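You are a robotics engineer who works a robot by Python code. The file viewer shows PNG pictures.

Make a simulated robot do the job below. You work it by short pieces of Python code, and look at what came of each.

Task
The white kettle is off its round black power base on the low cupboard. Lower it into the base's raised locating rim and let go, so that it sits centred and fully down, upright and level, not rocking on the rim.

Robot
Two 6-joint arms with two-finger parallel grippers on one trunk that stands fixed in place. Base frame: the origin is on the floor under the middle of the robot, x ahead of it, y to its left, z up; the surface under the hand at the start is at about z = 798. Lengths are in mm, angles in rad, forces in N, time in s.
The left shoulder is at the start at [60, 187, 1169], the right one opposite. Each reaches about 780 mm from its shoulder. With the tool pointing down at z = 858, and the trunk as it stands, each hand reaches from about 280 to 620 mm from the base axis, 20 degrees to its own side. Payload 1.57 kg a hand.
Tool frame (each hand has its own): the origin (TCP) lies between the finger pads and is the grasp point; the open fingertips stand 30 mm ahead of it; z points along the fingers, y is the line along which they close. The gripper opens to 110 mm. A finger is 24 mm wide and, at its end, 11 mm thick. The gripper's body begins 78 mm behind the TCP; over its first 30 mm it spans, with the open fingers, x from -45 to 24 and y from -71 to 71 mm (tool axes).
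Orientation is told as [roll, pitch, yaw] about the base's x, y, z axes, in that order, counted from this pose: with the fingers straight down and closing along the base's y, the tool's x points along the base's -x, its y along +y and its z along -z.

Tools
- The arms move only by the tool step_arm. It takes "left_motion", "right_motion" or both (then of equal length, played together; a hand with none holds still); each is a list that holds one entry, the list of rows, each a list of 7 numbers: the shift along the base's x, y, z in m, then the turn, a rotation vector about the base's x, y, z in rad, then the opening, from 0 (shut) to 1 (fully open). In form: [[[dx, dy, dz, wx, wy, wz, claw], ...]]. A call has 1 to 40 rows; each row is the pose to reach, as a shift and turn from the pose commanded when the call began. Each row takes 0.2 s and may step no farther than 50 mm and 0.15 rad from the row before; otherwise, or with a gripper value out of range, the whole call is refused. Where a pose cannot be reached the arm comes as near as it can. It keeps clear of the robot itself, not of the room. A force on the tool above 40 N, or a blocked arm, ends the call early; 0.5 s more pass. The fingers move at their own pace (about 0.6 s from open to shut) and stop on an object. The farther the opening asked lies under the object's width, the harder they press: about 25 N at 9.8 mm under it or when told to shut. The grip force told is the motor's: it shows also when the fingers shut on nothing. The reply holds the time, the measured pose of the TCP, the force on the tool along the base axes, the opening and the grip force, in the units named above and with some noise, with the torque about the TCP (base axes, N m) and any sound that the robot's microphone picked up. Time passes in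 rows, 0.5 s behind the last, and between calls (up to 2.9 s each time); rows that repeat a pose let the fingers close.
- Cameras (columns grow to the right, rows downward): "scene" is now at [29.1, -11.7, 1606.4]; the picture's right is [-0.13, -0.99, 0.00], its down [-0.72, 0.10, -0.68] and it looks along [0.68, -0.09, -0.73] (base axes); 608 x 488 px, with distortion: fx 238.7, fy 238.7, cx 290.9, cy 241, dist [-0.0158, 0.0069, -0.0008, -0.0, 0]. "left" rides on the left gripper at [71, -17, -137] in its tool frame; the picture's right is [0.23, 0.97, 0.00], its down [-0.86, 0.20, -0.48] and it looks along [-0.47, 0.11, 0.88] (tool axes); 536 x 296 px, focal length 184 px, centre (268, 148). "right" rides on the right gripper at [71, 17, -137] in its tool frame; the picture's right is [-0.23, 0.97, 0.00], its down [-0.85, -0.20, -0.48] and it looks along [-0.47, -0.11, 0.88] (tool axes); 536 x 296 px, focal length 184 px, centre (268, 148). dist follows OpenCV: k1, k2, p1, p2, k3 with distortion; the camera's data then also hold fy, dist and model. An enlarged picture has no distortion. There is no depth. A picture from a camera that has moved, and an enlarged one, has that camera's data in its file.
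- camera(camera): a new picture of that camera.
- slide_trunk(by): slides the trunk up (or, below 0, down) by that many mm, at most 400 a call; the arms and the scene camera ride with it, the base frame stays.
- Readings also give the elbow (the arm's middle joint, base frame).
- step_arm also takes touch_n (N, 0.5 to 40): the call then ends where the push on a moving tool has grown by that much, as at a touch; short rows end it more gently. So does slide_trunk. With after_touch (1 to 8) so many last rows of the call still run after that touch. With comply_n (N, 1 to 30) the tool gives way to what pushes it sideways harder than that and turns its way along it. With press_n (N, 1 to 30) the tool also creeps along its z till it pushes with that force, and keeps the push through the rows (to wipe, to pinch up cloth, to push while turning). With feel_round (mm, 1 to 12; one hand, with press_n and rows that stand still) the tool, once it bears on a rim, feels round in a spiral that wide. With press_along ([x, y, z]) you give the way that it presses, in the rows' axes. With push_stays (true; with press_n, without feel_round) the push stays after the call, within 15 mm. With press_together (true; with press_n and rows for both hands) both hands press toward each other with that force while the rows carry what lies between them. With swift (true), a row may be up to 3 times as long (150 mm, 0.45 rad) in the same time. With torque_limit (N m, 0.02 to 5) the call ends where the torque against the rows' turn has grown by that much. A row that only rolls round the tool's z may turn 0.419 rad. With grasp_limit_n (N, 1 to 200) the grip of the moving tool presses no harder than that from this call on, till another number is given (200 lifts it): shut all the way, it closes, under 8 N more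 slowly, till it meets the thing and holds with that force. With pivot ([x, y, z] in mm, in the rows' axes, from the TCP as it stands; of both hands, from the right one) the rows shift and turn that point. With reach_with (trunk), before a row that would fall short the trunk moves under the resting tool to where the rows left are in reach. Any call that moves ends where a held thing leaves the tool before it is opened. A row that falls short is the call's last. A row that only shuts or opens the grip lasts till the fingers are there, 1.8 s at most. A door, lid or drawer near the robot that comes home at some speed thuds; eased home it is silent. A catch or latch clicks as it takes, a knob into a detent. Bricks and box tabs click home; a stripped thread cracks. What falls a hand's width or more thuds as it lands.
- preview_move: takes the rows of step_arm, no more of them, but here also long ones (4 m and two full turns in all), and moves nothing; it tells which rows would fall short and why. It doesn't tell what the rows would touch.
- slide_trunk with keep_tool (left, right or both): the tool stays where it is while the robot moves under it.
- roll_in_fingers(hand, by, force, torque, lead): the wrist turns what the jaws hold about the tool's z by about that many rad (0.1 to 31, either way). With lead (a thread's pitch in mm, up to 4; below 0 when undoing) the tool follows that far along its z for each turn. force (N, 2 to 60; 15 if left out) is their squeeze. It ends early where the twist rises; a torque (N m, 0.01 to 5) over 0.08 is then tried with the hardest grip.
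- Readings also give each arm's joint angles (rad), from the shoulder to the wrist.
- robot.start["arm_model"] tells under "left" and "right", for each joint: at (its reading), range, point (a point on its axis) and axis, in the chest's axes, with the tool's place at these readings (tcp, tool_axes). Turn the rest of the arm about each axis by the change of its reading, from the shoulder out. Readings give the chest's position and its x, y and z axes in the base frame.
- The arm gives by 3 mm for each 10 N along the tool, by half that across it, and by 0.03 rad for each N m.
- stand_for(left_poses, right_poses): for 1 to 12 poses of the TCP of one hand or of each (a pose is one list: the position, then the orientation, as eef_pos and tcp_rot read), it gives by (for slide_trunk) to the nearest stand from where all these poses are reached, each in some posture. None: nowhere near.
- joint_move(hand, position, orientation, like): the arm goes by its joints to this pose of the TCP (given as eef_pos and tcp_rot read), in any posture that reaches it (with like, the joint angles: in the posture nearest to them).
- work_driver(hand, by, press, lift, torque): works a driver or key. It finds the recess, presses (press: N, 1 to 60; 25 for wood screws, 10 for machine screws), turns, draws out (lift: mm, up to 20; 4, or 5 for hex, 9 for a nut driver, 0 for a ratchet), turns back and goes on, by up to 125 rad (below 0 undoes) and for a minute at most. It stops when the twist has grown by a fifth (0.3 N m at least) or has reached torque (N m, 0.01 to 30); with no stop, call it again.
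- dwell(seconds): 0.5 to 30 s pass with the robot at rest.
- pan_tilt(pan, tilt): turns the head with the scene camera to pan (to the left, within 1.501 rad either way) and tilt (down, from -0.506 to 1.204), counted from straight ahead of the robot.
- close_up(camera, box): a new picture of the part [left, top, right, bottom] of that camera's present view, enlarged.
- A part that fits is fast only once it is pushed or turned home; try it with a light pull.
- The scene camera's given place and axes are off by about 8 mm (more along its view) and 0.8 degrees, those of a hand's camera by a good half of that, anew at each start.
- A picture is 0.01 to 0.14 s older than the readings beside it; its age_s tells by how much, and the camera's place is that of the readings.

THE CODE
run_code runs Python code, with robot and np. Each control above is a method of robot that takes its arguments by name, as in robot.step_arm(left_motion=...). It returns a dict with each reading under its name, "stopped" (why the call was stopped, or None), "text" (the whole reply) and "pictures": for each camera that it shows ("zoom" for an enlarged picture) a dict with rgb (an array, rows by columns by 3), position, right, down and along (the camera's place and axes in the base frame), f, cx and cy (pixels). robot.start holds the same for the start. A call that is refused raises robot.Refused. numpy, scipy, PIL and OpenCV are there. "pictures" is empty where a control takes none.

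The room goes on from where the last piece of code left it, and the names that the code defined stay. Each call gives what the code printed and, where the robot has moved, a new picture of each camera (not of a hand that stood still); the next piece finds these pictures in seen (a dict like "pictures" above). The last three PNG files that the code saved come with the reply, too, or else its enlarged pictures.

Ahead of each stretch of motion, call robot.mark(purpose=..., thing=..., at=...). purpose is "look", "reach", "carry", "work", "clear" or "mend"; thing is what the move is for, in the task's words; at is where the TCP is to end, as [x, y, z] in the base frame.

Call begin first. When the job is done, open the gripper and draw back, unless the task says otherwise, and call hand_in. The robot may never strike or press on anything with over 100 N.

Request:
begin()

```text
The code runs in /workdir/runs/start0.
time: 0.0
left_eef_pos: [481.8, 216.9, 1100.4]
left_tcp_rot: [0.0, 0.001, 0.002]
left_contact_force: [-0.1, 0.0, -0.4]
left_moment: [-0.01, -0.01, 0.01]
left_width: 110.0
left_grasp_force: 0.1
left_joint angles: [0.07, 0.527, 0.0, 1.393, 0.0, 1.22, -0.072]
left_elbow: [229.8, 196.9, 1398.0]
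right_eef_pos: [491.8, -274.9, 1063.6]
right_tcp_rot: [0.001, 0.001, 0.001]
right_contact_force: [0.4, -0.6, -0.1]
right_moment: [0.02, -0.01, -0.01]
right_width: 110.1
right_grasp_force: 0.1
right_joint angles: [0.201, 0.628, 0.0, 1.363, 0.0, 1.15, -0.201]
right_elbow: [249.6, -226.3, 1380.2]
trunk travel left (down, up): [-697.0, 293.0]
chest position: [1.8, -0.4, 1169.0]
chest axes: [[1.0, 0.0, -0.0017], [0.0, 1.0, 0.0002], [0.0017, -0.0002, 1.0]]
head pan, tilt: [-0.131, 0.817]
at 0 s; pictures: scene, right, left
```

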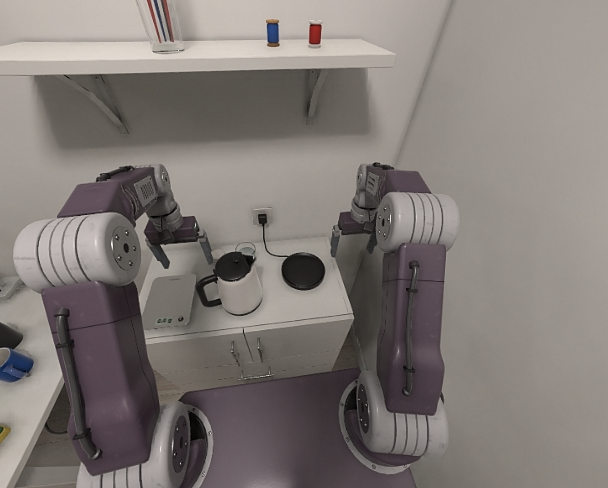

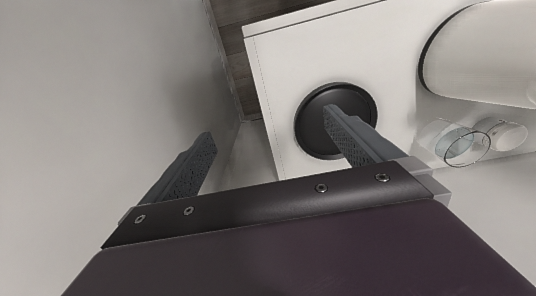

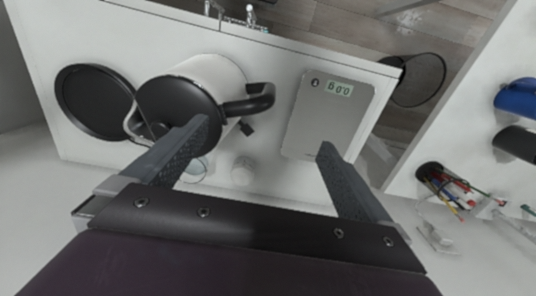

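```python
import json
from PIL import Image
S=robot.start
print(S.keys())
for k,p in S['pictures'].items():
    print(k,{a:(b if a!='rgb' else b.shape) for a,b in p.items()})
print(S['arm_model'])
z1=robot.close_up(camera='scene',box=[180,225,340,335])
z2=robot.close_up(camera='left',box=[40,30,300,200])
z3=robot.close_up(camera='right',box=[270,0,536,180])
for z in (z1,z2,z3):
    print(z['text']); p=z['pictures']['zoom'];print({a:(b if a!='rgb' else b.shape) for a,b in p.items()})
```

```text
dict_keys(['stopped', 'text', 'time', 'left_eef_pos', 'left_tcp_rot', 'left_contact_force', 'left_moment', 'left_width', 'left_grasp_force', 'left_joint angles', 'left_elbow', 'right_eef_pos', 'right_tcp_rot', 'right_contact_force', 'right_moment', 'right_width', 'right_grasp_force', 'right_joint angles', 'right_elbow', 'trunk travel left (down, up)', 'chest position', 'chest axes', 'head pan, tilt', 'pictures', 'arm_model'])
scene {'position': array([  29.1,  -11.7, 1606.4]), 'right': array([-1.312e-01, -9.914e-01,  1.000e-04]), 'down': array([-0.7233,  0.0957, -0.6839]), 'along': array([ 0.678 , -0.0897, -0.7296]), 'f': 238.7, 'cx': 290.9, 'cy': 241.0, 'fy': 238.7, 'dist': array([-0.0158,  0.0069, -0.0008, -0.    ,  0.    ]), 'model': 'radial', 'age_s': 0.043, 'rgb': (488, 608, 3)}
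right {'position': array([ 420.8, -258.9, 1201.6]), 'right': array([ 0.2271,  0.9739, -0.0011]), 'down': array([ 0.8557, -0.1991,  0.4777]), 'along': array([ 0.465 , -0.1095, -0.8786]), 'f': 183.5, 'cx': 268.0, 'cy': 148.0, 'age_s': 0.027, 'rgb': (296, 536, 3)}
left {'position': array([ 410.2,  200.8, 1238.2]), 'right': array([-2.263e-01,  9.741e-01,  6.000e-04]), 'down': array([0.8557, 0.1985, 0.478 ]), 'along': array([ 0.4654,  0.1086, -0.8784]), 'f': 183.5, 'cx': 268.0, 'cy': 148.0, 'age_s': 0.045, 'rgb': (296, 536, 3)}
{'left': {'at': [0.07069, 0.52779, 0.0, 1.39207, 0.0, 1.22086, -0.07086], 'range': [[-2.25147, 2.25147], [-0.31416, 2.70526], [0.0, 0.0], [0.03491, 2.56563], [-2.86234, 2.86234], [-0.95993, 2.00713], [-3.00197, 3.00197]], 'point': [[58.1, 187.6, -99.6], [58.0, 187.6, 0.4], [100.9, 190.6, 74.5], [229.9, 199.8, 230.7], [316.6, 205.9, 234.7], [476.9, 217.3, 176.5], [477.1, 217.3, 106.5]], 'axis': [[-0.0017, 0.0002, 1.0], [-0.0706, 0.9975, -0.0003], [0.0, 0.0, 0.0], [-0.0706, 0.9975, -0.0003], [-0.9379, -0.0663, 0.3405], [-0.0706, 0.9975, -0.0003], [-0.0026, 0.0002, 1.0]], 'slides': [False, False, False, False, False, False, False], 'tcp': [477.6, 217.2, -66.5], 'tool_axes': [[-1.0, 0.0001, -0.0026], [0.0001, 1.0, -0.0002], [0.0026, -0.0002, -1.0]]}, 'right': {'at': [0.20089, 0.62884, 0.0, 1.36275, 0.00017, 1.1493, -0.20106], 'range': [[-2.25147, 2.25147], [-0.31416, 2.70526], [0.0, 0.0], [0.03491, 2.56563], [-2.86234, 2.86234], [-0.95993, 2.00713], [-3.00197, 3.00197]], 'point': [[58.1, -187.2, -99.5], [58.0, -187.2, 0.5], [107.3, -197.2, 69.9], [248.7, -226.1, 212.2], [334.0, -243.4, 210.0], [487.0, -274.6, 140.4], [487.2, -274.6, 70.4]], 'axis': [[0.0017, -0.0002, -1.0], [0.1996, 0.9799, 0.0002], [0.0, 0.0, 0.0], [0.1996, 0.9799, 0.0002], [0.8951, -0.1823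, -0.4069], [0.1997, 0.9799, 0.0003], [0.0024, -0.0002, -1.0]], 'slides': [False, False, False, False, False, False, False], 'tcp': [487.6, -274.6, -102.6], 'tool_axes': [[-1.0, -0.0001, -0.0024], [-0.0001, 1.0, -0.0002], [0.0024, -0.0002, -1.0]]}}
3.78 times; it has an f, cx and cy of its own
{'position': array([  29.1,  -11.7, 1606.4]), 'right': array([-1.312e-01, -9.914e-01,  1.000e-04]), 'down': array([-0.7233,  0.0957, -0.6839]), 'along': array([ 0.678 , -0.0897, -0.7296]), 'f': 902.5, 'cx': 421.6, 'cy': 94.5, 'age_s': 0.043, 'rgb': (486, 608, 3)}
1.74 times; it has an f, cx and cy of its own
{'position': array([ 410.2,  200.8, 1238.2]), 'right': array([-2.263e-01,  9.741e-01,  6.000e-04]), 'down': array([0.8557, 0.1985, 0.478 ]), 'along': array([ 0.4654,  0.1086, -0.8784]), 'f': 319.5, 'cx': 438.6, 'cy': 205.5, 'age_s': 0.045, 'rgb': (296, 536, 3)}
1.64 times; it has an f, cx and cy of its own
{'position': array([ 420.8, -258.9, 1201.6]), 'right': array([ 0.2271,  0.9739, -0.0011]), 'down': array([ 0.8557, -0.1991,  0.4777]), 'along': array([ 0.465 , -0.1095, -0.8786]), 'f': 301.7, 'cx': 95.3, 'cy': 243.4, 'age_s': 0.027, 'rgb': (296, 536, 3)}
at 0 s; pictures: 002_zoom.png, 003_zoom.png, 004_zoom.png
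```

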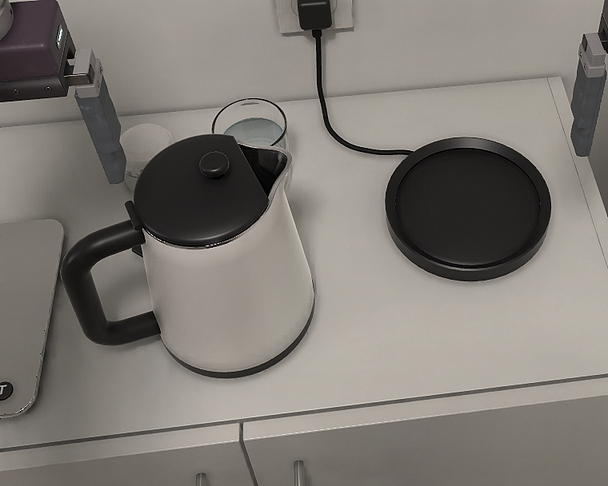

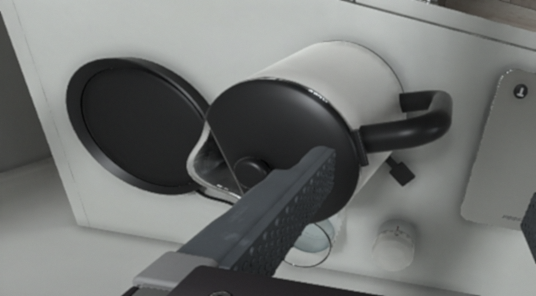

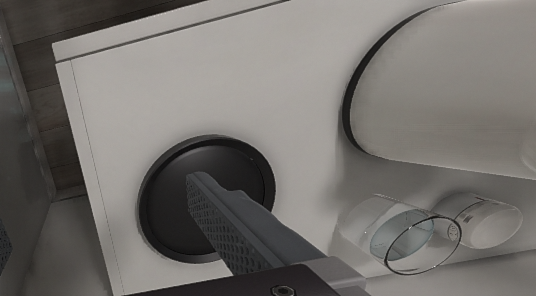

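```python
import cv2
def save(p,name,s=2):
    im=Image.fromarray(p['rgb']); im=im.resize((im.width*s,im.height*s),Image.BICUBIC); im.save(name)
def cu(cam,box): return robot.close_up(camera=cam,box=box)['pictures']['zoom']
sk=cu('scene',[185,240,285,320]); sb=cu('scene',[255,232,355,312]); lk=cu('left',[190,60,300,150])
save(sk,'sk.png');save(sb,'sb.png');save(lk,'lk.png')
for p in (sk,sb,lk): print({a:(b if a!='rgb' else b.shape) for a,b in p.items()})
```

```text
{'position': array([  29.1,  -11.7, 1606.4]), 'right': array([-1.312e-01, -9.914e-01,  1.000e-04]), 'down': array([-0.7233,  0.0957, -0.6839]), 'along': array([ 0.678 , -0.0897, -0.7296]), 'f': 1443.2, 'cx': 643.3, 'cy': 6.0, 'age_s': 0.043, 'rgb': (486, 608, 3)}
{'position': array([  29.1,  -11.7, 1606.4]), 'right': array([-1.312e-01, -9.914e-01,  1.000e-04]), 'down': array([-0.7233,  0.0957, -0.6839]), 'along': array([ 0.678 , -0.0897, -0.7296]), 'f': 1446.2, 'cx': 218.1, 'cy': 54.5, 'age_s': 0.043, 'rgb': (486, 608, 3)}
{'position': array([ 410.2,  200.8, 1238.2]), 'right': array([-2.263e-01,  9.741e-01,  6.000e-04]), 'down': array([0.8557, 0.1985, 0.478 ]), 'along': array([ 0.4654,  0.1086, -0.8784]), 'f': 603.5, 'cx': 343.6, 'cy': 289.4, 'age_s': 0.045, 'rgb': (296, 536, 3)}
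at 0 s; pictures: sk.png, sb.png, lk.png
```

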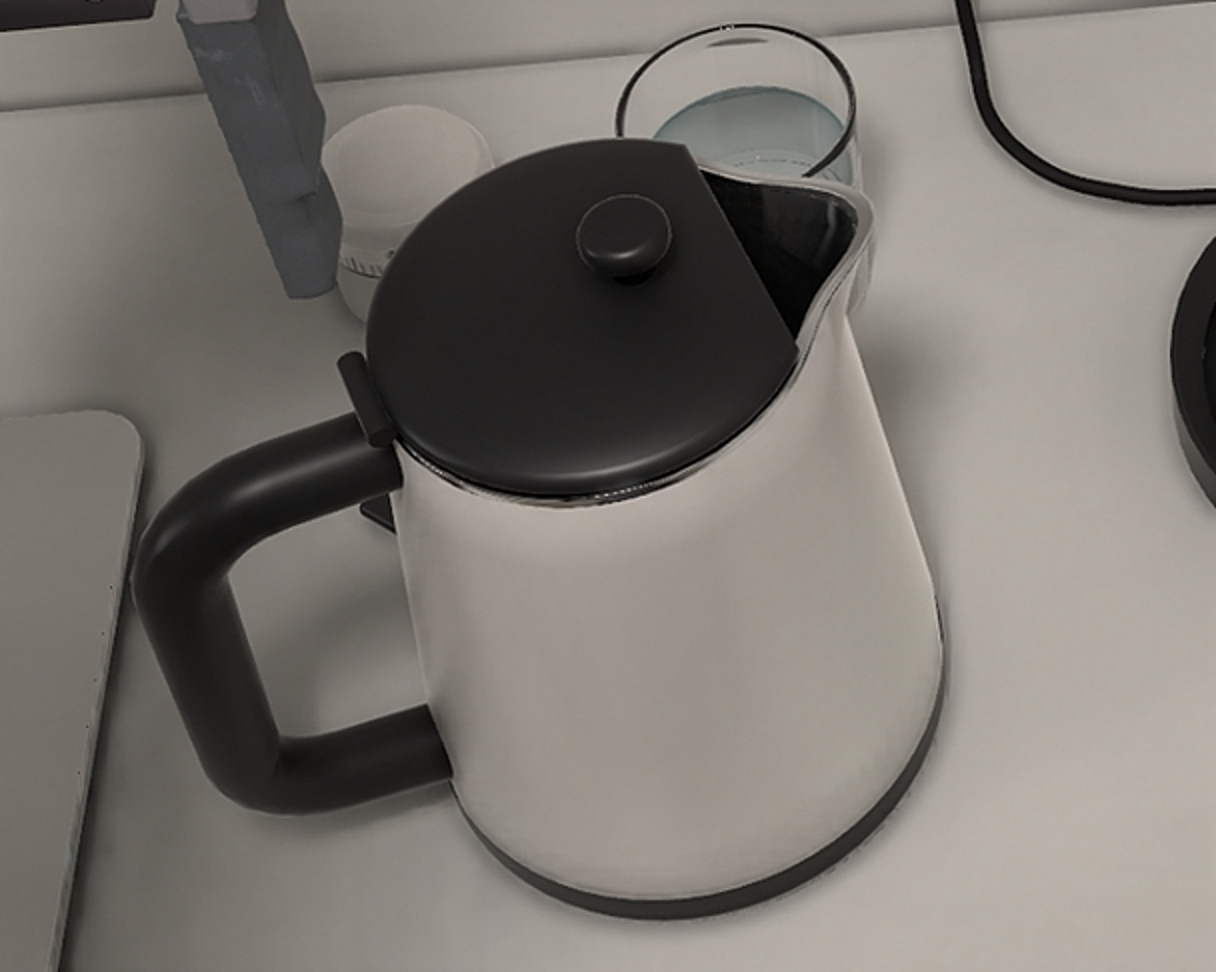

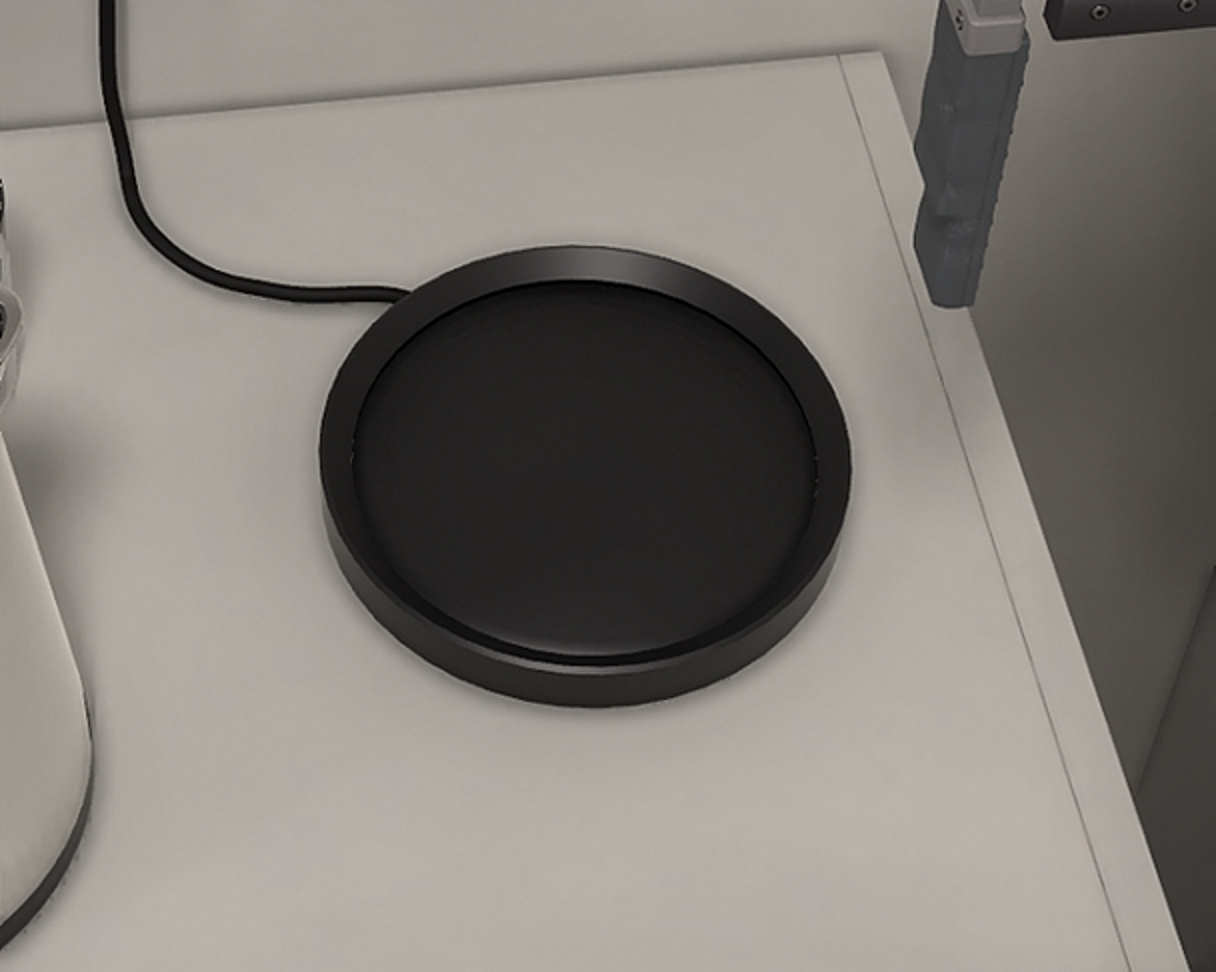

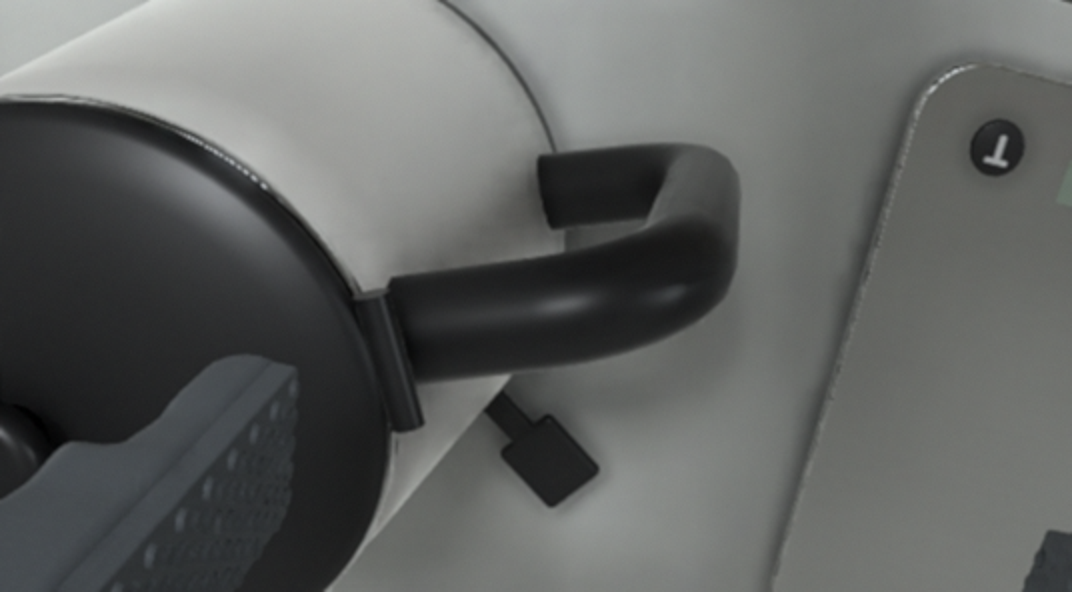

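```python
from scipy.optimize import least_squares
from scipy.spatial.transform import Rotation as Rot
np.set_printoptions(precision=2,suppress=True)
def ray(p,u,v,s=1):
    u=(u+.5)/s-.5; v=(v+.5)/s-.5
    d=p['along']+p['right']*(u-p['cx'])/p['f']+p['down']*(v-p['cy'])/p['f']
    return np.array(p['position'],float),d/np.linalg.norm(d)
def onz(p,u,v,z,s=1):
    o,d=ray(p,u,v,s); return o+d*(z-o[2])/d[2]
def proj(p,X,s=1):
    X=np.atleast_2d(X)-p['position']; z=X@p['along']
    return (np.c_[p['cx']+p['f']*(X@p['right'])/z,p['cy']+p['f']*(X@p['down'])/z]+.5)*s-.5
def tri(*rs):
    A=np.zeros((3,3));b=np.zeros(3)
    for o,d in rs:
        M=np.eye(3)-np.outer(d,d);A+=M;b+=M@o
    X=np.linalg.solve(A,b)
    return X,[round(float(np.linalg.norm(np.cross(X-o,d))),1) for o,d in rs]
def circ(P):
    P=np.array(P)[:,:2]
    r=least_squares(lambda q:np.linalg.norm(P-q[:2],axis=1)-q[2],[*P.mean(0),70]);return r.x,np.abs(r.fun).max()
Z1,Z2,Z3=[z['pictures']['zoom'] for z in (z1,z2,z3)]
print('hinge near',tri(ray(sk,379,438,2),ray(lk,371,295,2)))
print('hinge far',tri(ray(sk,350,360,2),ray(lk,407,428,2)))
print('handle top root',tri(ray(sk,385,450,2),ray(lk,402,329,2)))
print('handle low root',tri(ray(sk,441,742,2),ray(lk,545,192,2)))
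print('handle top corner',tri(ray(sk,195,535,2),ray(lk,675,275,2)))
print('handle low corner',tri(ray(sk,255,770,2),ray(lk,700,180,2)))
print('knob',tri(ray(sk,623,232,2),ray(Z2,251,175)))
print('spout',tri(ray(sk,868,205,2),ray(Z2,188,165)))
rim=[(320,455),(340,375),(410,294),(490,256),(580,245),(680,262),(770,315),(830,390),(851,470),(830,555),(760,628),(680,664),(590,674),(500,657),(420,615),(350,540)]
for z in (815,820,825): print('rim',z,circ([onz(sb,u,v,z,2) for u,v in rim]))
bot=[(335,565),(380,625),(450,675),(520,699),(600,707),(690,692),(770,645),(825,580)]
print('base bottom',circ([onz(sb,u,v,798,2) for u,v in bot]))
kb=[(462,820),(500,865),(560,900),(660,920),(760,905),(850,852),(910,785),(940,715)]
print('kettle bottom',circ([onz(sk,u,v,798,2) for u,v in kb]))
inn=[(352,455),(380,370),(450,310),(520,286),(590,281),(680,302),(760,355),(805,420),(817,480),(795,555)]
for z in (805,810,815): print('inner',z,circ([onz(sb,u,v,z,2) for u,v in inn]))
lb=cu('left',[40,55,170,150]); rb=cu('right',[270,75,400,165]); rk=cu('right',[400,0,536,120])
save(lb,'lb.png');save(rb,'rb.png');save(rk,'rk.png')
```

```text
hinge near (array([483.27, 158.12, 998.76]), [6.1, 6.1])
hinge far (array([509.54, 168.07, 998.72]), [6.0, 6.0])
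handle top root (array([495.5 , 161.87, 977.67]), [6.8, 6.8])
handle low root (array([492.18, 177.59, 830.67]), [5.9, 5.9])
handle top corner (array([478.51, 214.99, 964.71]), [1.2, 1.2])
handle low corner (array([474.27, 224.24, 854.56]), [4.6, 4.6])
knob (array([ 520.74,   94.91, 1027.78]), [6.5, 6.5])
spout (array([ 538.37,   34.49, 1004.47]), [4.4, 4.4])
rim 815 (array([ 603.33, -138.65,   89.01]), np.float64(1.473278387431506))
rim 820 (array([ 599.7 , -137.85,   88.45]), np.float64(1.4639703376852538))
rim 825 (array([ 596.07, -137.04,   87.88]), np.float64(1.454662285985492))
base bottom (array([ 602.71, -137.05,   90.16]), np.float64(0.5059064359571153))
kettle bottom (array([517.23, 111.95,  79.03]), np.float64(0.7185137025557395))
inner 805 (array([ 604.9 , -137.95,   79.26]), np.float64(0.6859210230539503))
inner 810 (array([ 601.31, -137.16,   78.77]), np.float64(0.6816415064321717))
inner 815 (array([ 597.71, -136.38,   78.28]), np.float64(0.6773619904432024))
at 0 s; pictures: lb.png, rb.png, rk.png
```

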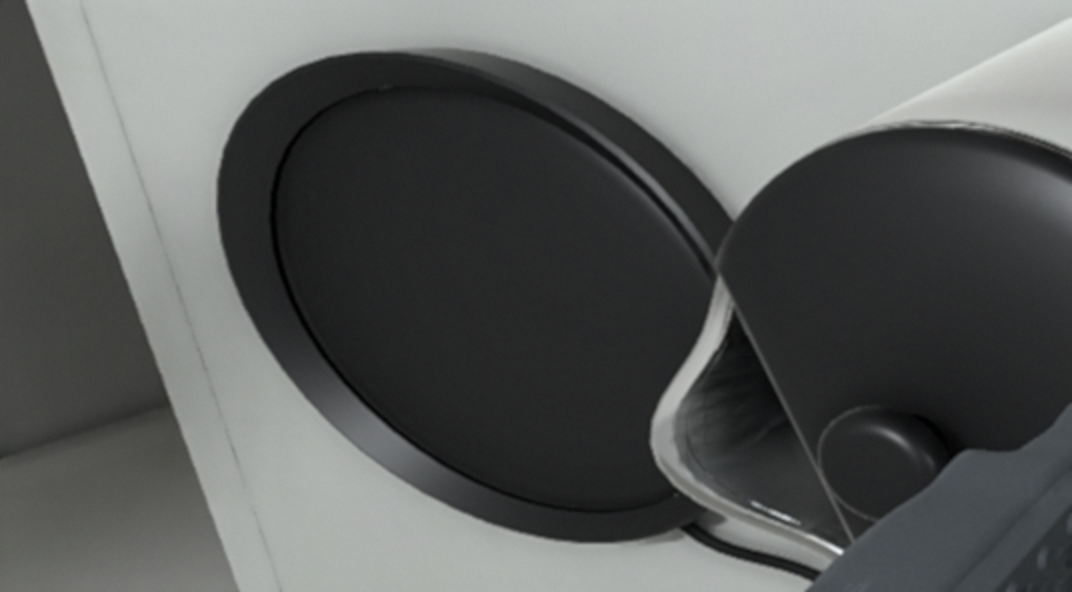

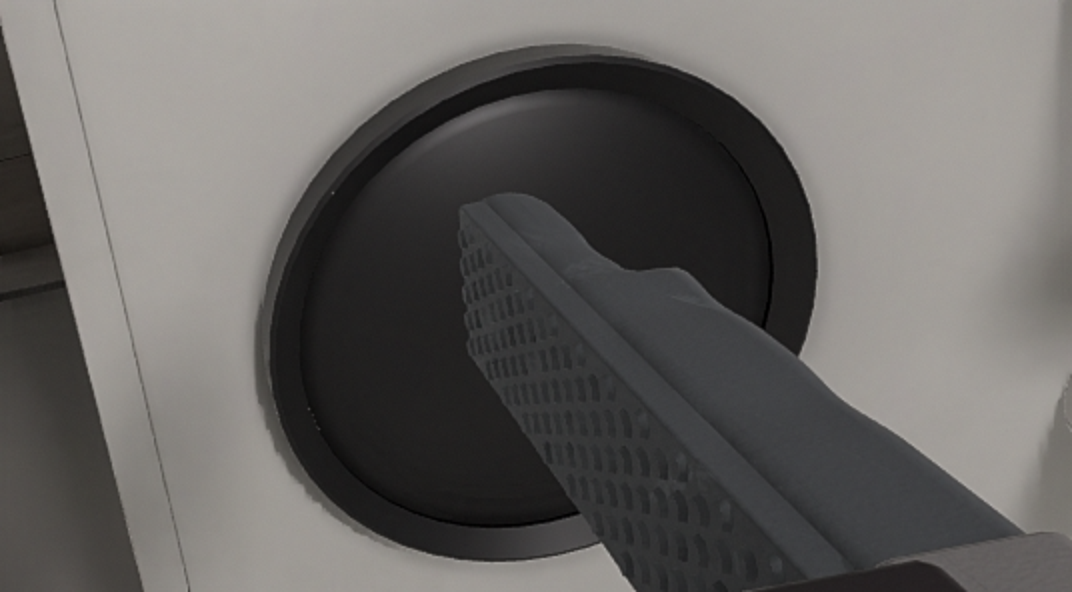

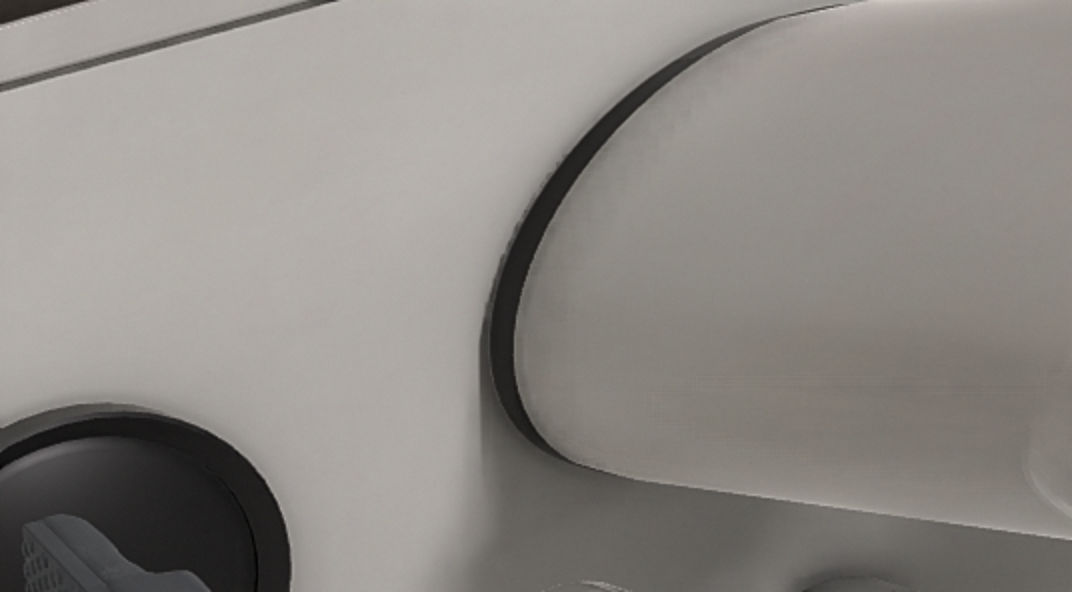

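```python
lrim=[(218,190),(230,135),(270,85),(330,57),(385,52),(228,265),(262,340),(320,415),(400,480),(490,522),(590,541),(670,531),(470,66),(560,104),(640,165),(700,235)]
rrim=[(817,265),(805,195),(770,135),(715,87),(650,61),(590,55),(520,62),(440,95),(370,150),(315,215),(280,290),(271,370),(295,450),(345,510),(420,550),(500,561),(580,548),(803,345)]
for z in (810,815,820,825):
    print(z,'L',circ([onz(lb,u,v,z,2) for u,v in lrim]),'R',circ([onz(rb,u,v,z,2) for u,v in rrim]))
rkb=[(750,23),(700,46),(650,78),(600,120),(550,178),(510,250),(492,310),(490,360),(500,405),(525,440),(560,458)]
print('R kettle',circ([onz(rk,u,v,798,2) for u,v in rkb]))
lkb=[(445,2),(490,38),(525,85),(550,135)]
print([onz(lk,u,v,798,2) for u,v in lkb])
lk2=cu('left',[115,45,285,165]); save(lk2,'lk2.png')
sa=cu('scene',[130,200,370,392]); save(sa,'sa.png')
la=robot.camera(camera='left')['pictures']['left']; save(la,'la.png',3)
```

```text
810 L (array([ 618.99, -160.77,   93.73]), np.float64(1.0211068544659128)) R (array([ 606.91, -144.99,   92.37]), np.float64(1.1658721747792526))
815 L (array([ 616.55, -156.54,   92.63]), np.float64(1.0091836064826225)) R (array([ 604.53, -146.45,   91.19]), np.float64(1.1509861659294955))
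820 L (array([ 614.11, -152.32,   91.54]), np.float64(0.9972603603889354)) R (array([ 602.16, -147.9 ,   90.01]), np.float64(1.1361001568622555))
825 L (array([ 611.68, -148.1 ,   90.44]), np.float64(0.9853371136545235)) R (array([ 599.78, -149.36,   88.83]), np.float64(1.1212141497847767))
R kettle (array([515.82, 106.78,  79.47]), np.float64(0.7349182754046097))
[array([450.61, 128.35, 798.  ]), array([458.02, 144.42, 798.  ]), array([469.81, 158.18, 798.  ]), array([483.77, 169.24, 798.  ])]
at 0 s; pictures: lk2.png, sa.png, la.png
```

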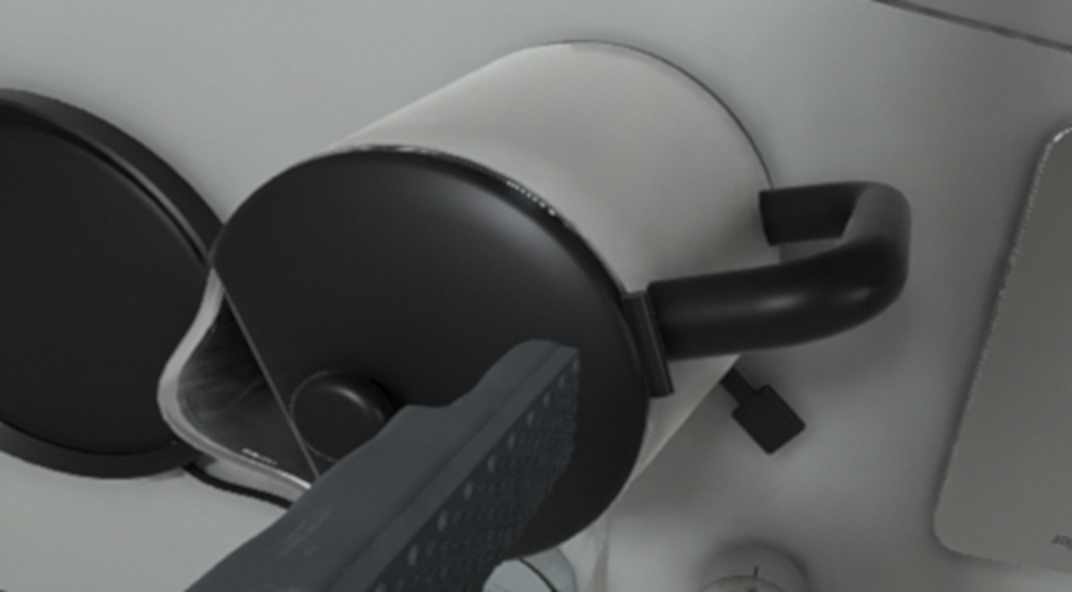

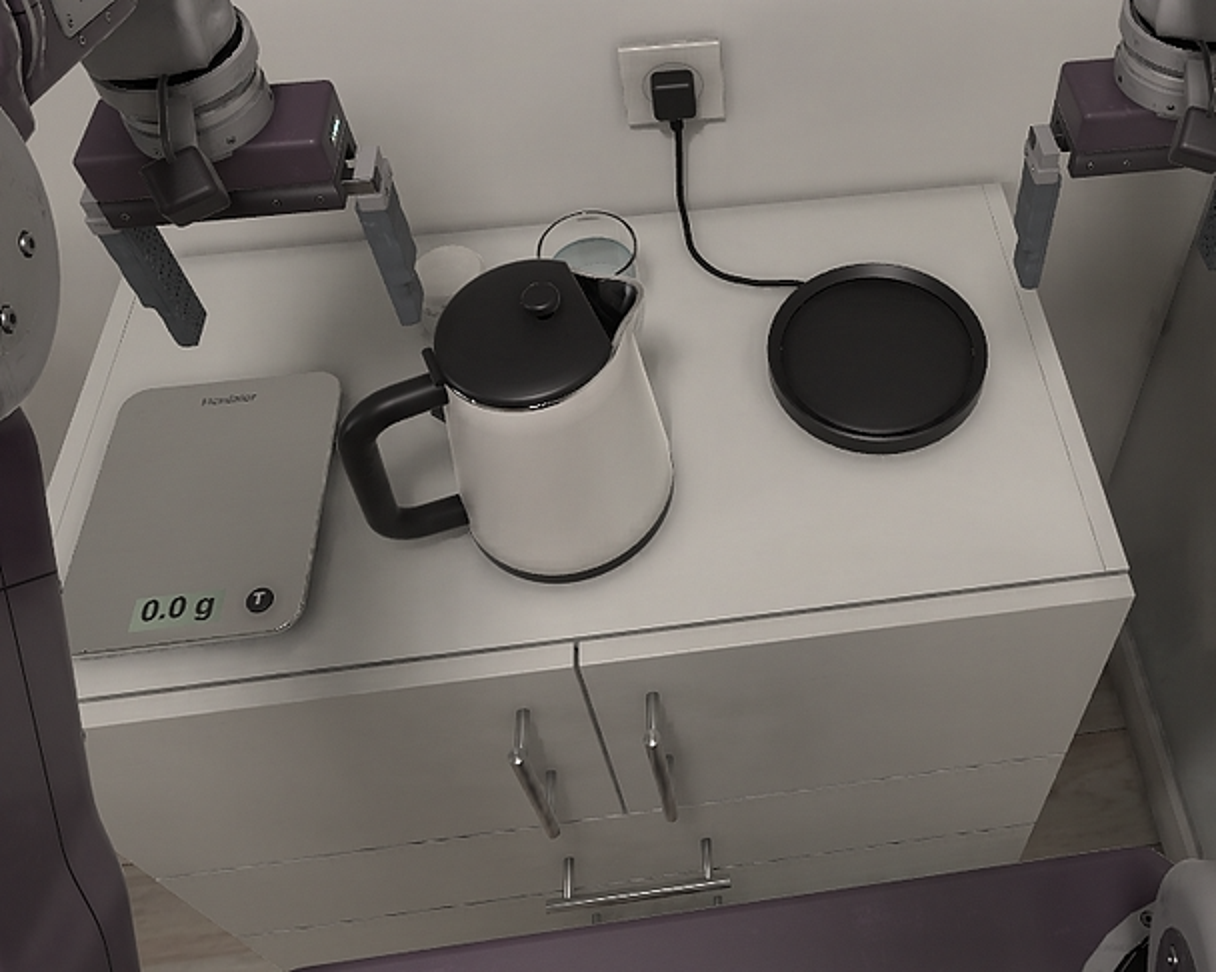

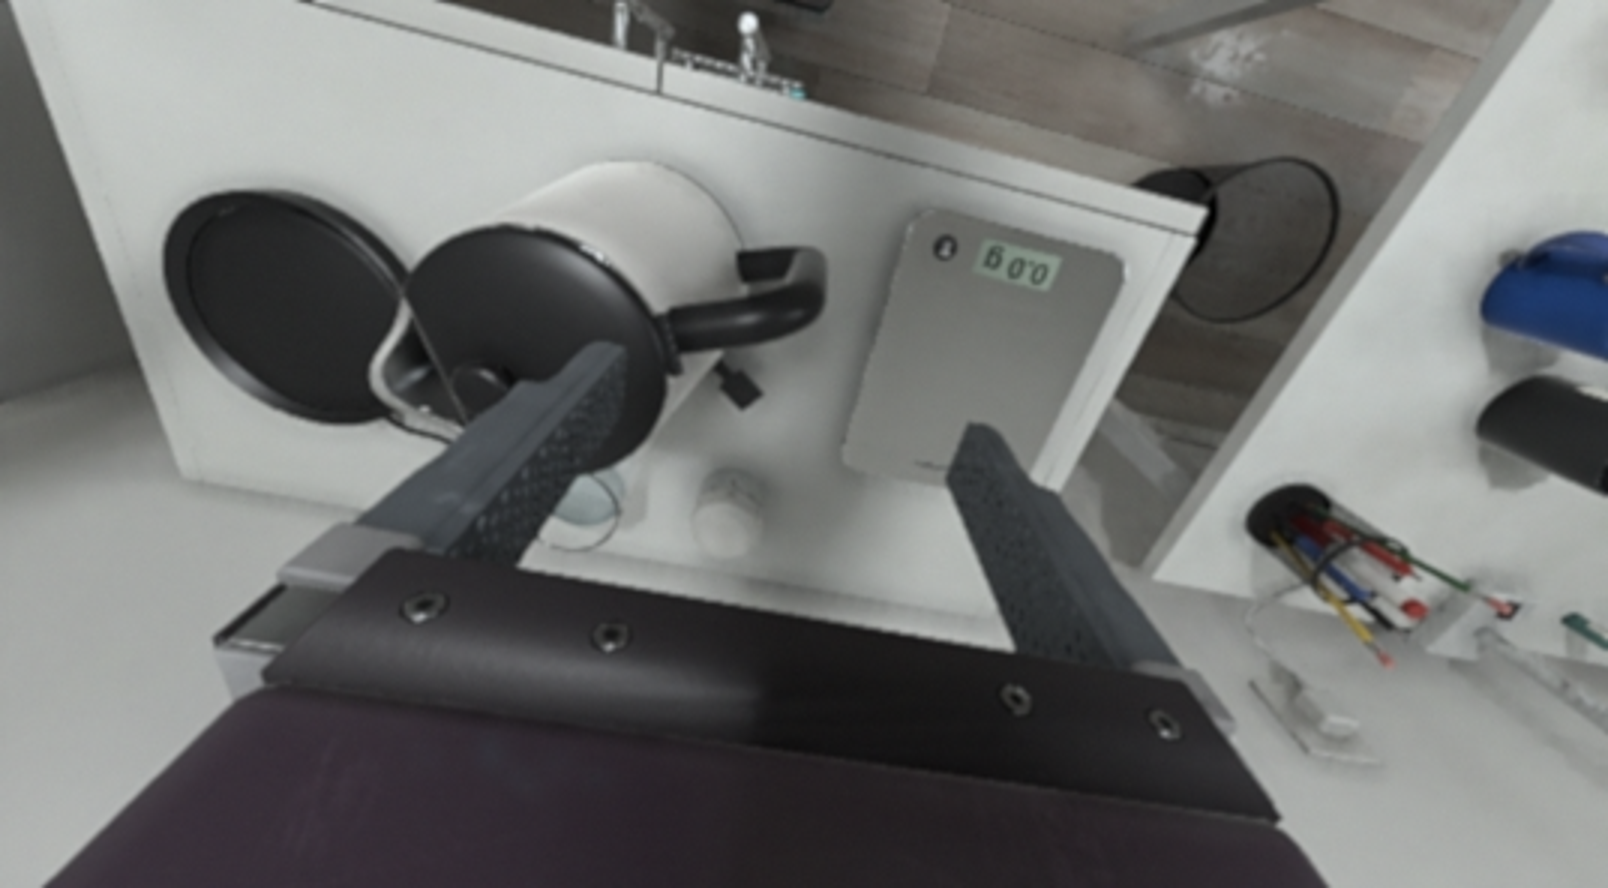

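```python
from PIL import ImageDraw
def mosaic(ps,name,cols=2):
    w=max(p['rgb'].shape[1] for p in ps);h=max(p['rgb'].shape[0] for p in ps)
    rows=(len(ps)+cols-1)//cols
    im=Image.new('RGB',(w*cols,h*rows))
    for i,p in enumerate(ps): im.paste(Image.fromarray(p['rgb']),((i%cols)*w,(i//cols)*h))
    im.save(name)
s_l=cu('scene',[135,235,255,345]); save(s_l,'s_l.png')
l_s=cu('left',[200,10,420,170]); save(l_s,'l_s.png',3)
r_a=cu('right',[160,0,420,190]); save(r_a,'r_a.png',3)
```

```text
at 0 s; pictures: s_l.png, l_s.png, r_a.png
```

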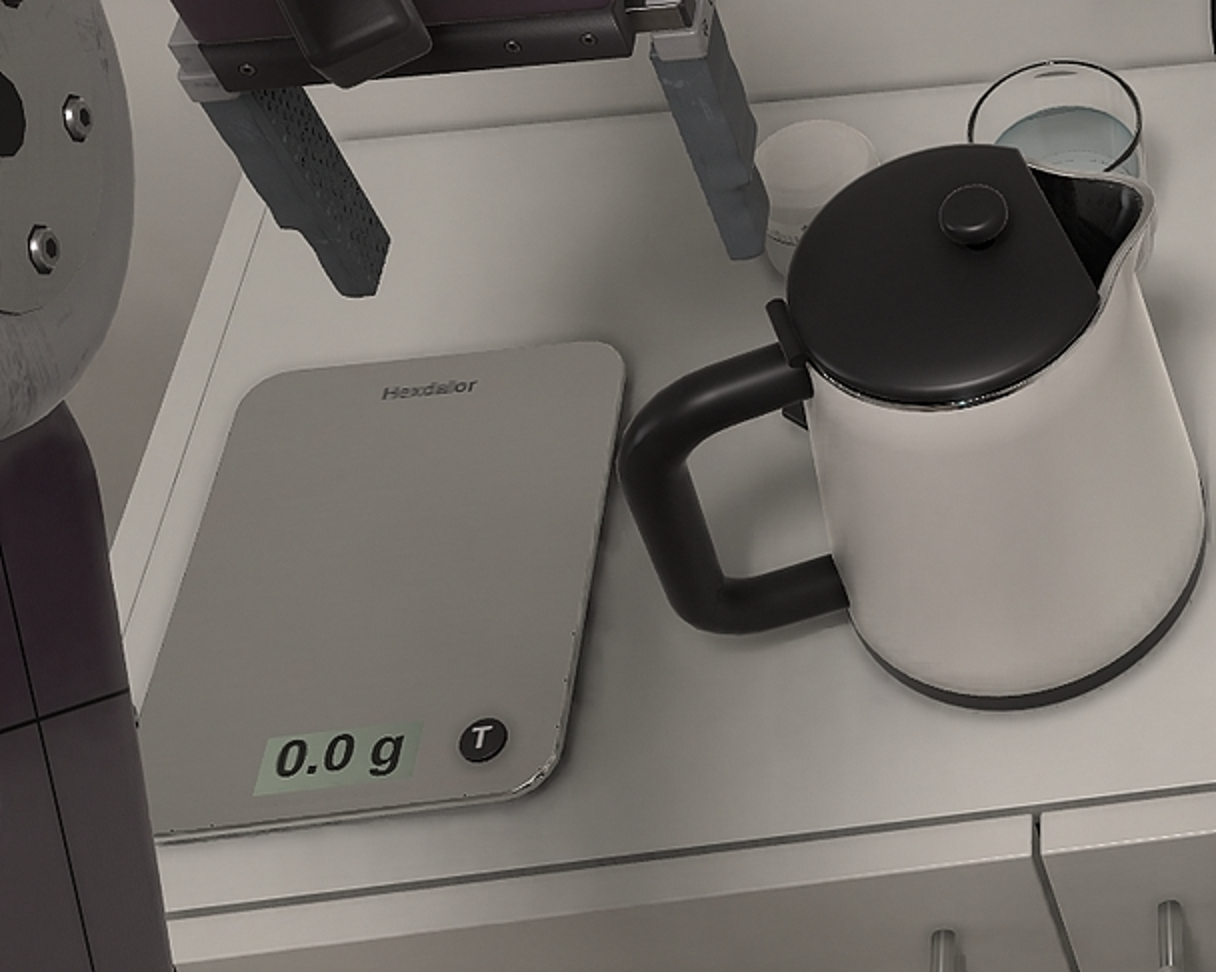

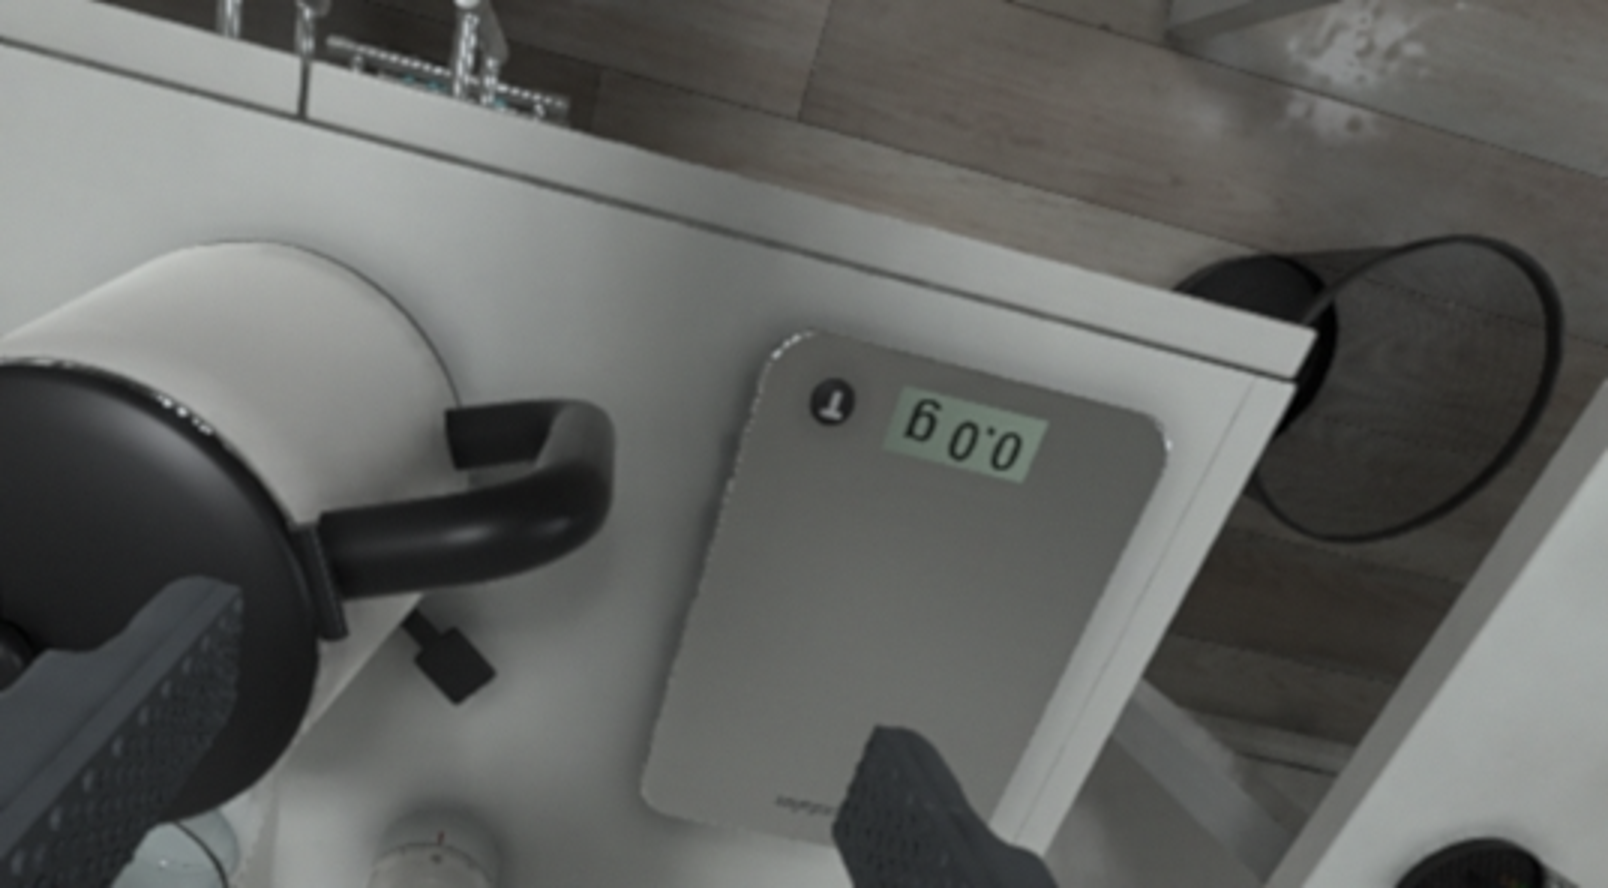

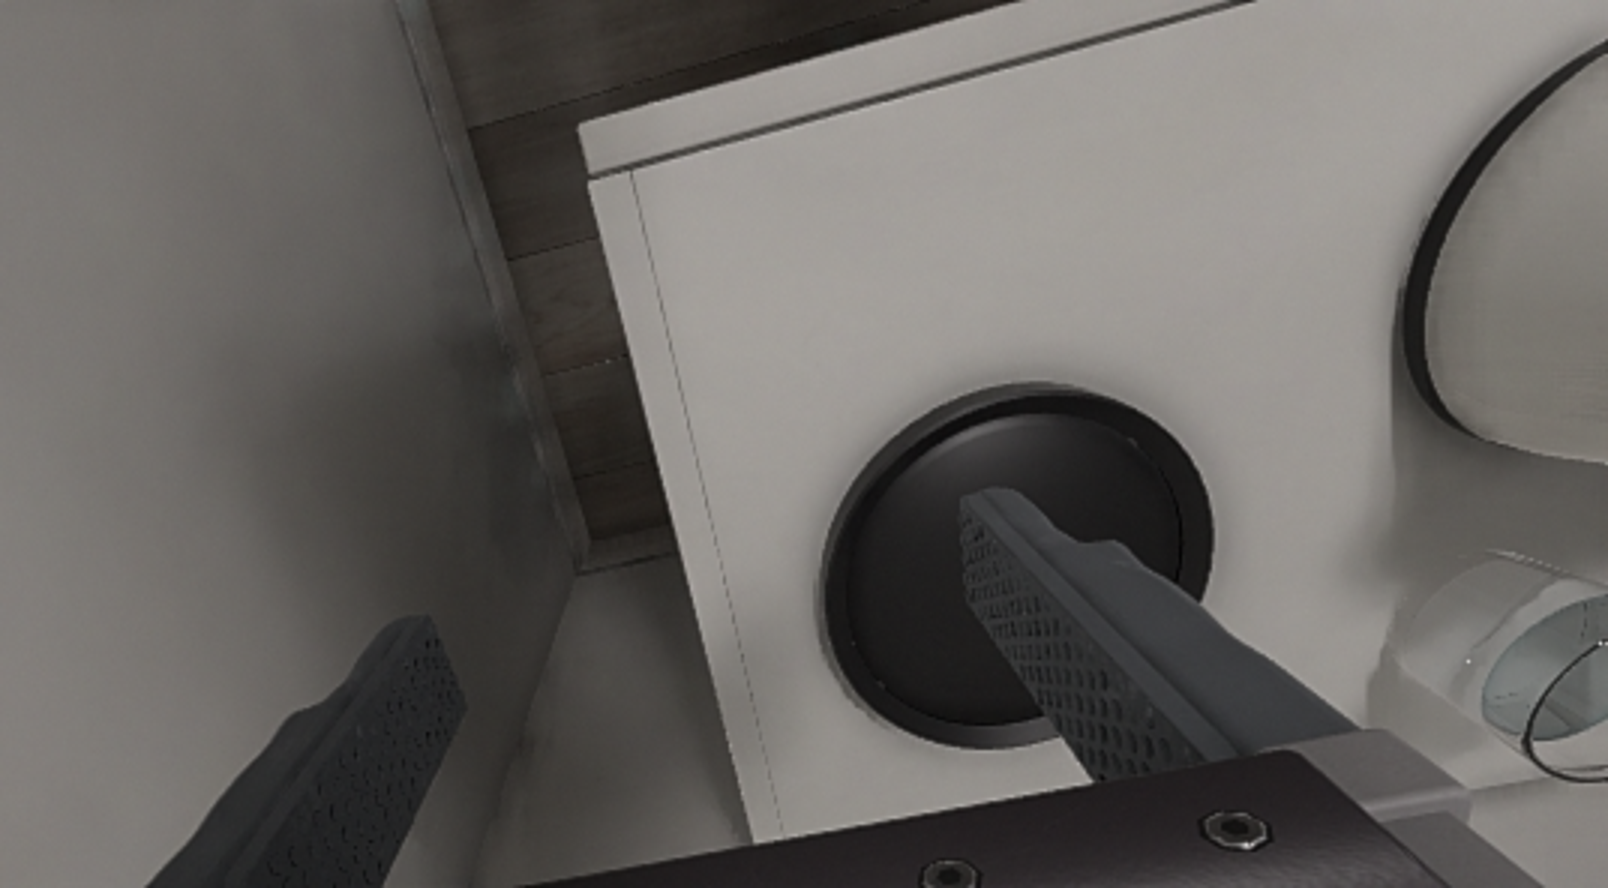

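```python
R0=np.diag([-1.,1,-1])
def Rtool(rpy): return Rot.from_euler('xyz',rpy).as_matrix()@R0
def corr(p,c):
    A=np.c_[p['right'],p['down'],p['along']]
    q=dict(p); q['position']=np.array(p['position'])+A@c[:3]
    B=A@Rot.from_rotvec(c[3:6]).as_matrix()
    q['right'],q['down'],q['along']=B.T
    return q
PL=np.array(S['left_eef_pos']);RL=Rtool(S['left_tcp_rot']);PR=np.array(S['right_eef_pos']);RR=Rtool(S['right_tcp_rot'])
# landmarks: (cam index, pic, u, v, scale)
LM={
'T':[(0,s_l,483,739,2),(1,l_s,832,402,3)],
'dispTL':[(0,s_l,268,738,2),(1,l_s,1024,483,3)],
'dispBL':[(0,s_l,253,796,2),(1,l_s,1047,420,3)],
'dot':[(0,s_l,310,769,2),(1,l_s,991,430,3)],
'gap':[(0,s_l,1036,814,2),(1,l_s,302,119,3)],
'knob':[(0,sk,623,232,2),(1,lk2,337,416,2)],
'hn':[(0,sk,379,438,2),(1,lk,371,295,2)],
'hf':[(0,sk,350,360,2),(1,lk,407,428,2)],
'lidc':[(0,sk,798,348,2),(1,lb,717,268,2)],
'cornerFR':[(0,sa,1127,568,2),(2,r_a,589,181,3)],
'seamFR':[(0,sa,1106,570,2),(2,r_a,631,170,3)],
'cornerBR':[(0,sb,881,52,2),(1,Z2,77,224,1)],
}
ontable=['gap','cornerFR','seamFR','cornerBR']
tips=[(0,s_l,377,294,2,PL,RL,(1,1)),(0,s_l,391,240,2,PL,RL,(-1,1)),(0,s_l,731,261,2,PL,RL,(1,-1)),(0,sb,973,306,2,PR,RR,(1,1)),
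(1,l_s,877,727,3,PL,RL,(1,1)),(1,l_s,832,828,3,PL,RL,(-1,1)),(1,l_s,243,588,3,PL,RL,(1,-1)),(1,l_s,236,700,3,PL,RL,(-1,-1)),
(2,r_a,960,497,3,PR,RR,(1,1)),(2,r_a,966,600,3,PR,RR,(-1,1)),(2,r_a,429,616,3,PR,RR,(1,-1)),(2,r_a,467,707,3,PR,RR,(-1,-1))]
front=[(0,s_l,170,913,2),(0,s_l,1210,784,2),(0,sa,900,600,2),(1,l_s,0,40,3),(1,l_s,1292,382,3),(1,l_s,800,251,3),(1,la,310,3,3),(2,r_a,1240,4,3),(2,r_a,900,97,3)]
lkb2=[(560,42),(600,42),(650,54),(700,84),(740,125),(768,175)]
names=list(LM)
def unpack(x):
    return x[:18].reshape(3,6),x[18:30],x[30:].reshape(-1,3)
def cres(p,pts,s,c,z,r):
    P=np.array([onz(p,u,v,z,s) for u,v in pts]); return np.linalg.norm(P[:,:2]-c,axis=1)-r
def fun(x):
    C,g,L=unpack(x); zt,bx,by,br,bh,kx,ky,kr,fx,fa,tw,tz=g
    res=[C[0,:3]/[5,5,8],C[0,3:]/.009,C[1:,:3].ravel()/3,C[1:,3:].ravel()/.005,[(zt-798)/2,(tw-11)/1.5,(tz-30)/1]]
    for n,X in zip(names,L):
        for i,p,u,v,s in LM[n]:
            o,d=ray(corr(p,C[i]),u,v,s); res.append(np.cross(X-o,d)/(2 if n in('cornerBR','hn','hf','knob') else .8))
        if n in ontable: res.append([(X[2]-zt)/.5])
    for i,p,u,v,s,P,R,sg in tips:
        X=P+R@[tw*sg[0],55*sg[1],tz]; o,d=ray(corr(p,C[i]),u,v,s); res.append(np.cross(X-o,d)/(1.2 if i==0 else .8))
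    for i,p,u,v,s in front:
        X=onz(corr(p,C[i]),u,v,zt,s); res.append([(X[0]-fx-fa*X[1])/.8])
    b=np.array([bx,by]);k=np.array([kx,ky])
    res+=[cres(corr(sb,C[0]),rim,2,b,zt+bh,br),cres(corr(sb,C[0]),bot,2,b,zt,br),cres(corr(lb,C[1]),lrim,2,b,zt+bh,br),cres(corr(rb,C[2]),rrim,2,b,zt+bh,br),
      cres(corr(sk,C[0]),kb,2,k,zt,kr),cres(corr(rk,C[2]),rkb,2,k,zt,kr),cres(corr(lk2,C[1]),lkb2,2,k,zt+4,kr)/1.5]
    return np.concatenate([np.ravel(r) for r in res])
x0=np.r_[np.zeros(18),798,603,-146,90,20,517,107,79,410,0,11,30,np.ravel([tri(*[ray(p,u,v,s) for i,p,u,v,s in LM[n]])[0] for n in names])]
sol=least_squares(fun,x0,x_scale='jac',loss='soft_l1');C,g,L=unpack(sol.x)
np.set_printoptions(precision=3,suppress=True)
print(C);print(g);print(dict(zip(names,L.round(1))));print(np.sqrt(np.mean(sol.fun**2)),np.abs(sol.fun).max())
```

```text
[[ 1.846 -3.932 -7.729  0.002  0.006 -0.005]
 [ 2.021 -5.803  3.618  0.004  0.     0.002]
 [ 1.529  0.845  3.321 -0.003  0.001 -0.002]]
[ 798.492  605.44  -147.036   89.98    20.221  518.176  104.871   78.728
  398.194   -0.001   10.971   29.716]
{'T': array([444.7, 314.8, 818.7]), 'dispTL': array([456.9, 400.7, 817.1]), 'dispBL': array([432.2, 399.2, 818.3]), 'dot': array([440.6, 379.5, 818.6]), 'gap': array([396.7, 100.4, 798.3]), 'knob': array([ 520.7,   92.1, 1023.1]), 'hn': array([481.2, 156.6, 998.5]), 'hf': array([507.7, 166.4, 997.9]), 'lidc': array([497. ,  49.8, 997.8]), 'cornerFR': array([ 399.2, -298.6,  798.5]), 'seamFR': array([ 399.4, -282. ,  798.6]), 'cornerBR': array([ 795.9, -298.3,  798.5])}
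0.5247793445797088 1.9673081743050318
at 0 s; pictures: none, as the robot has not moved
```

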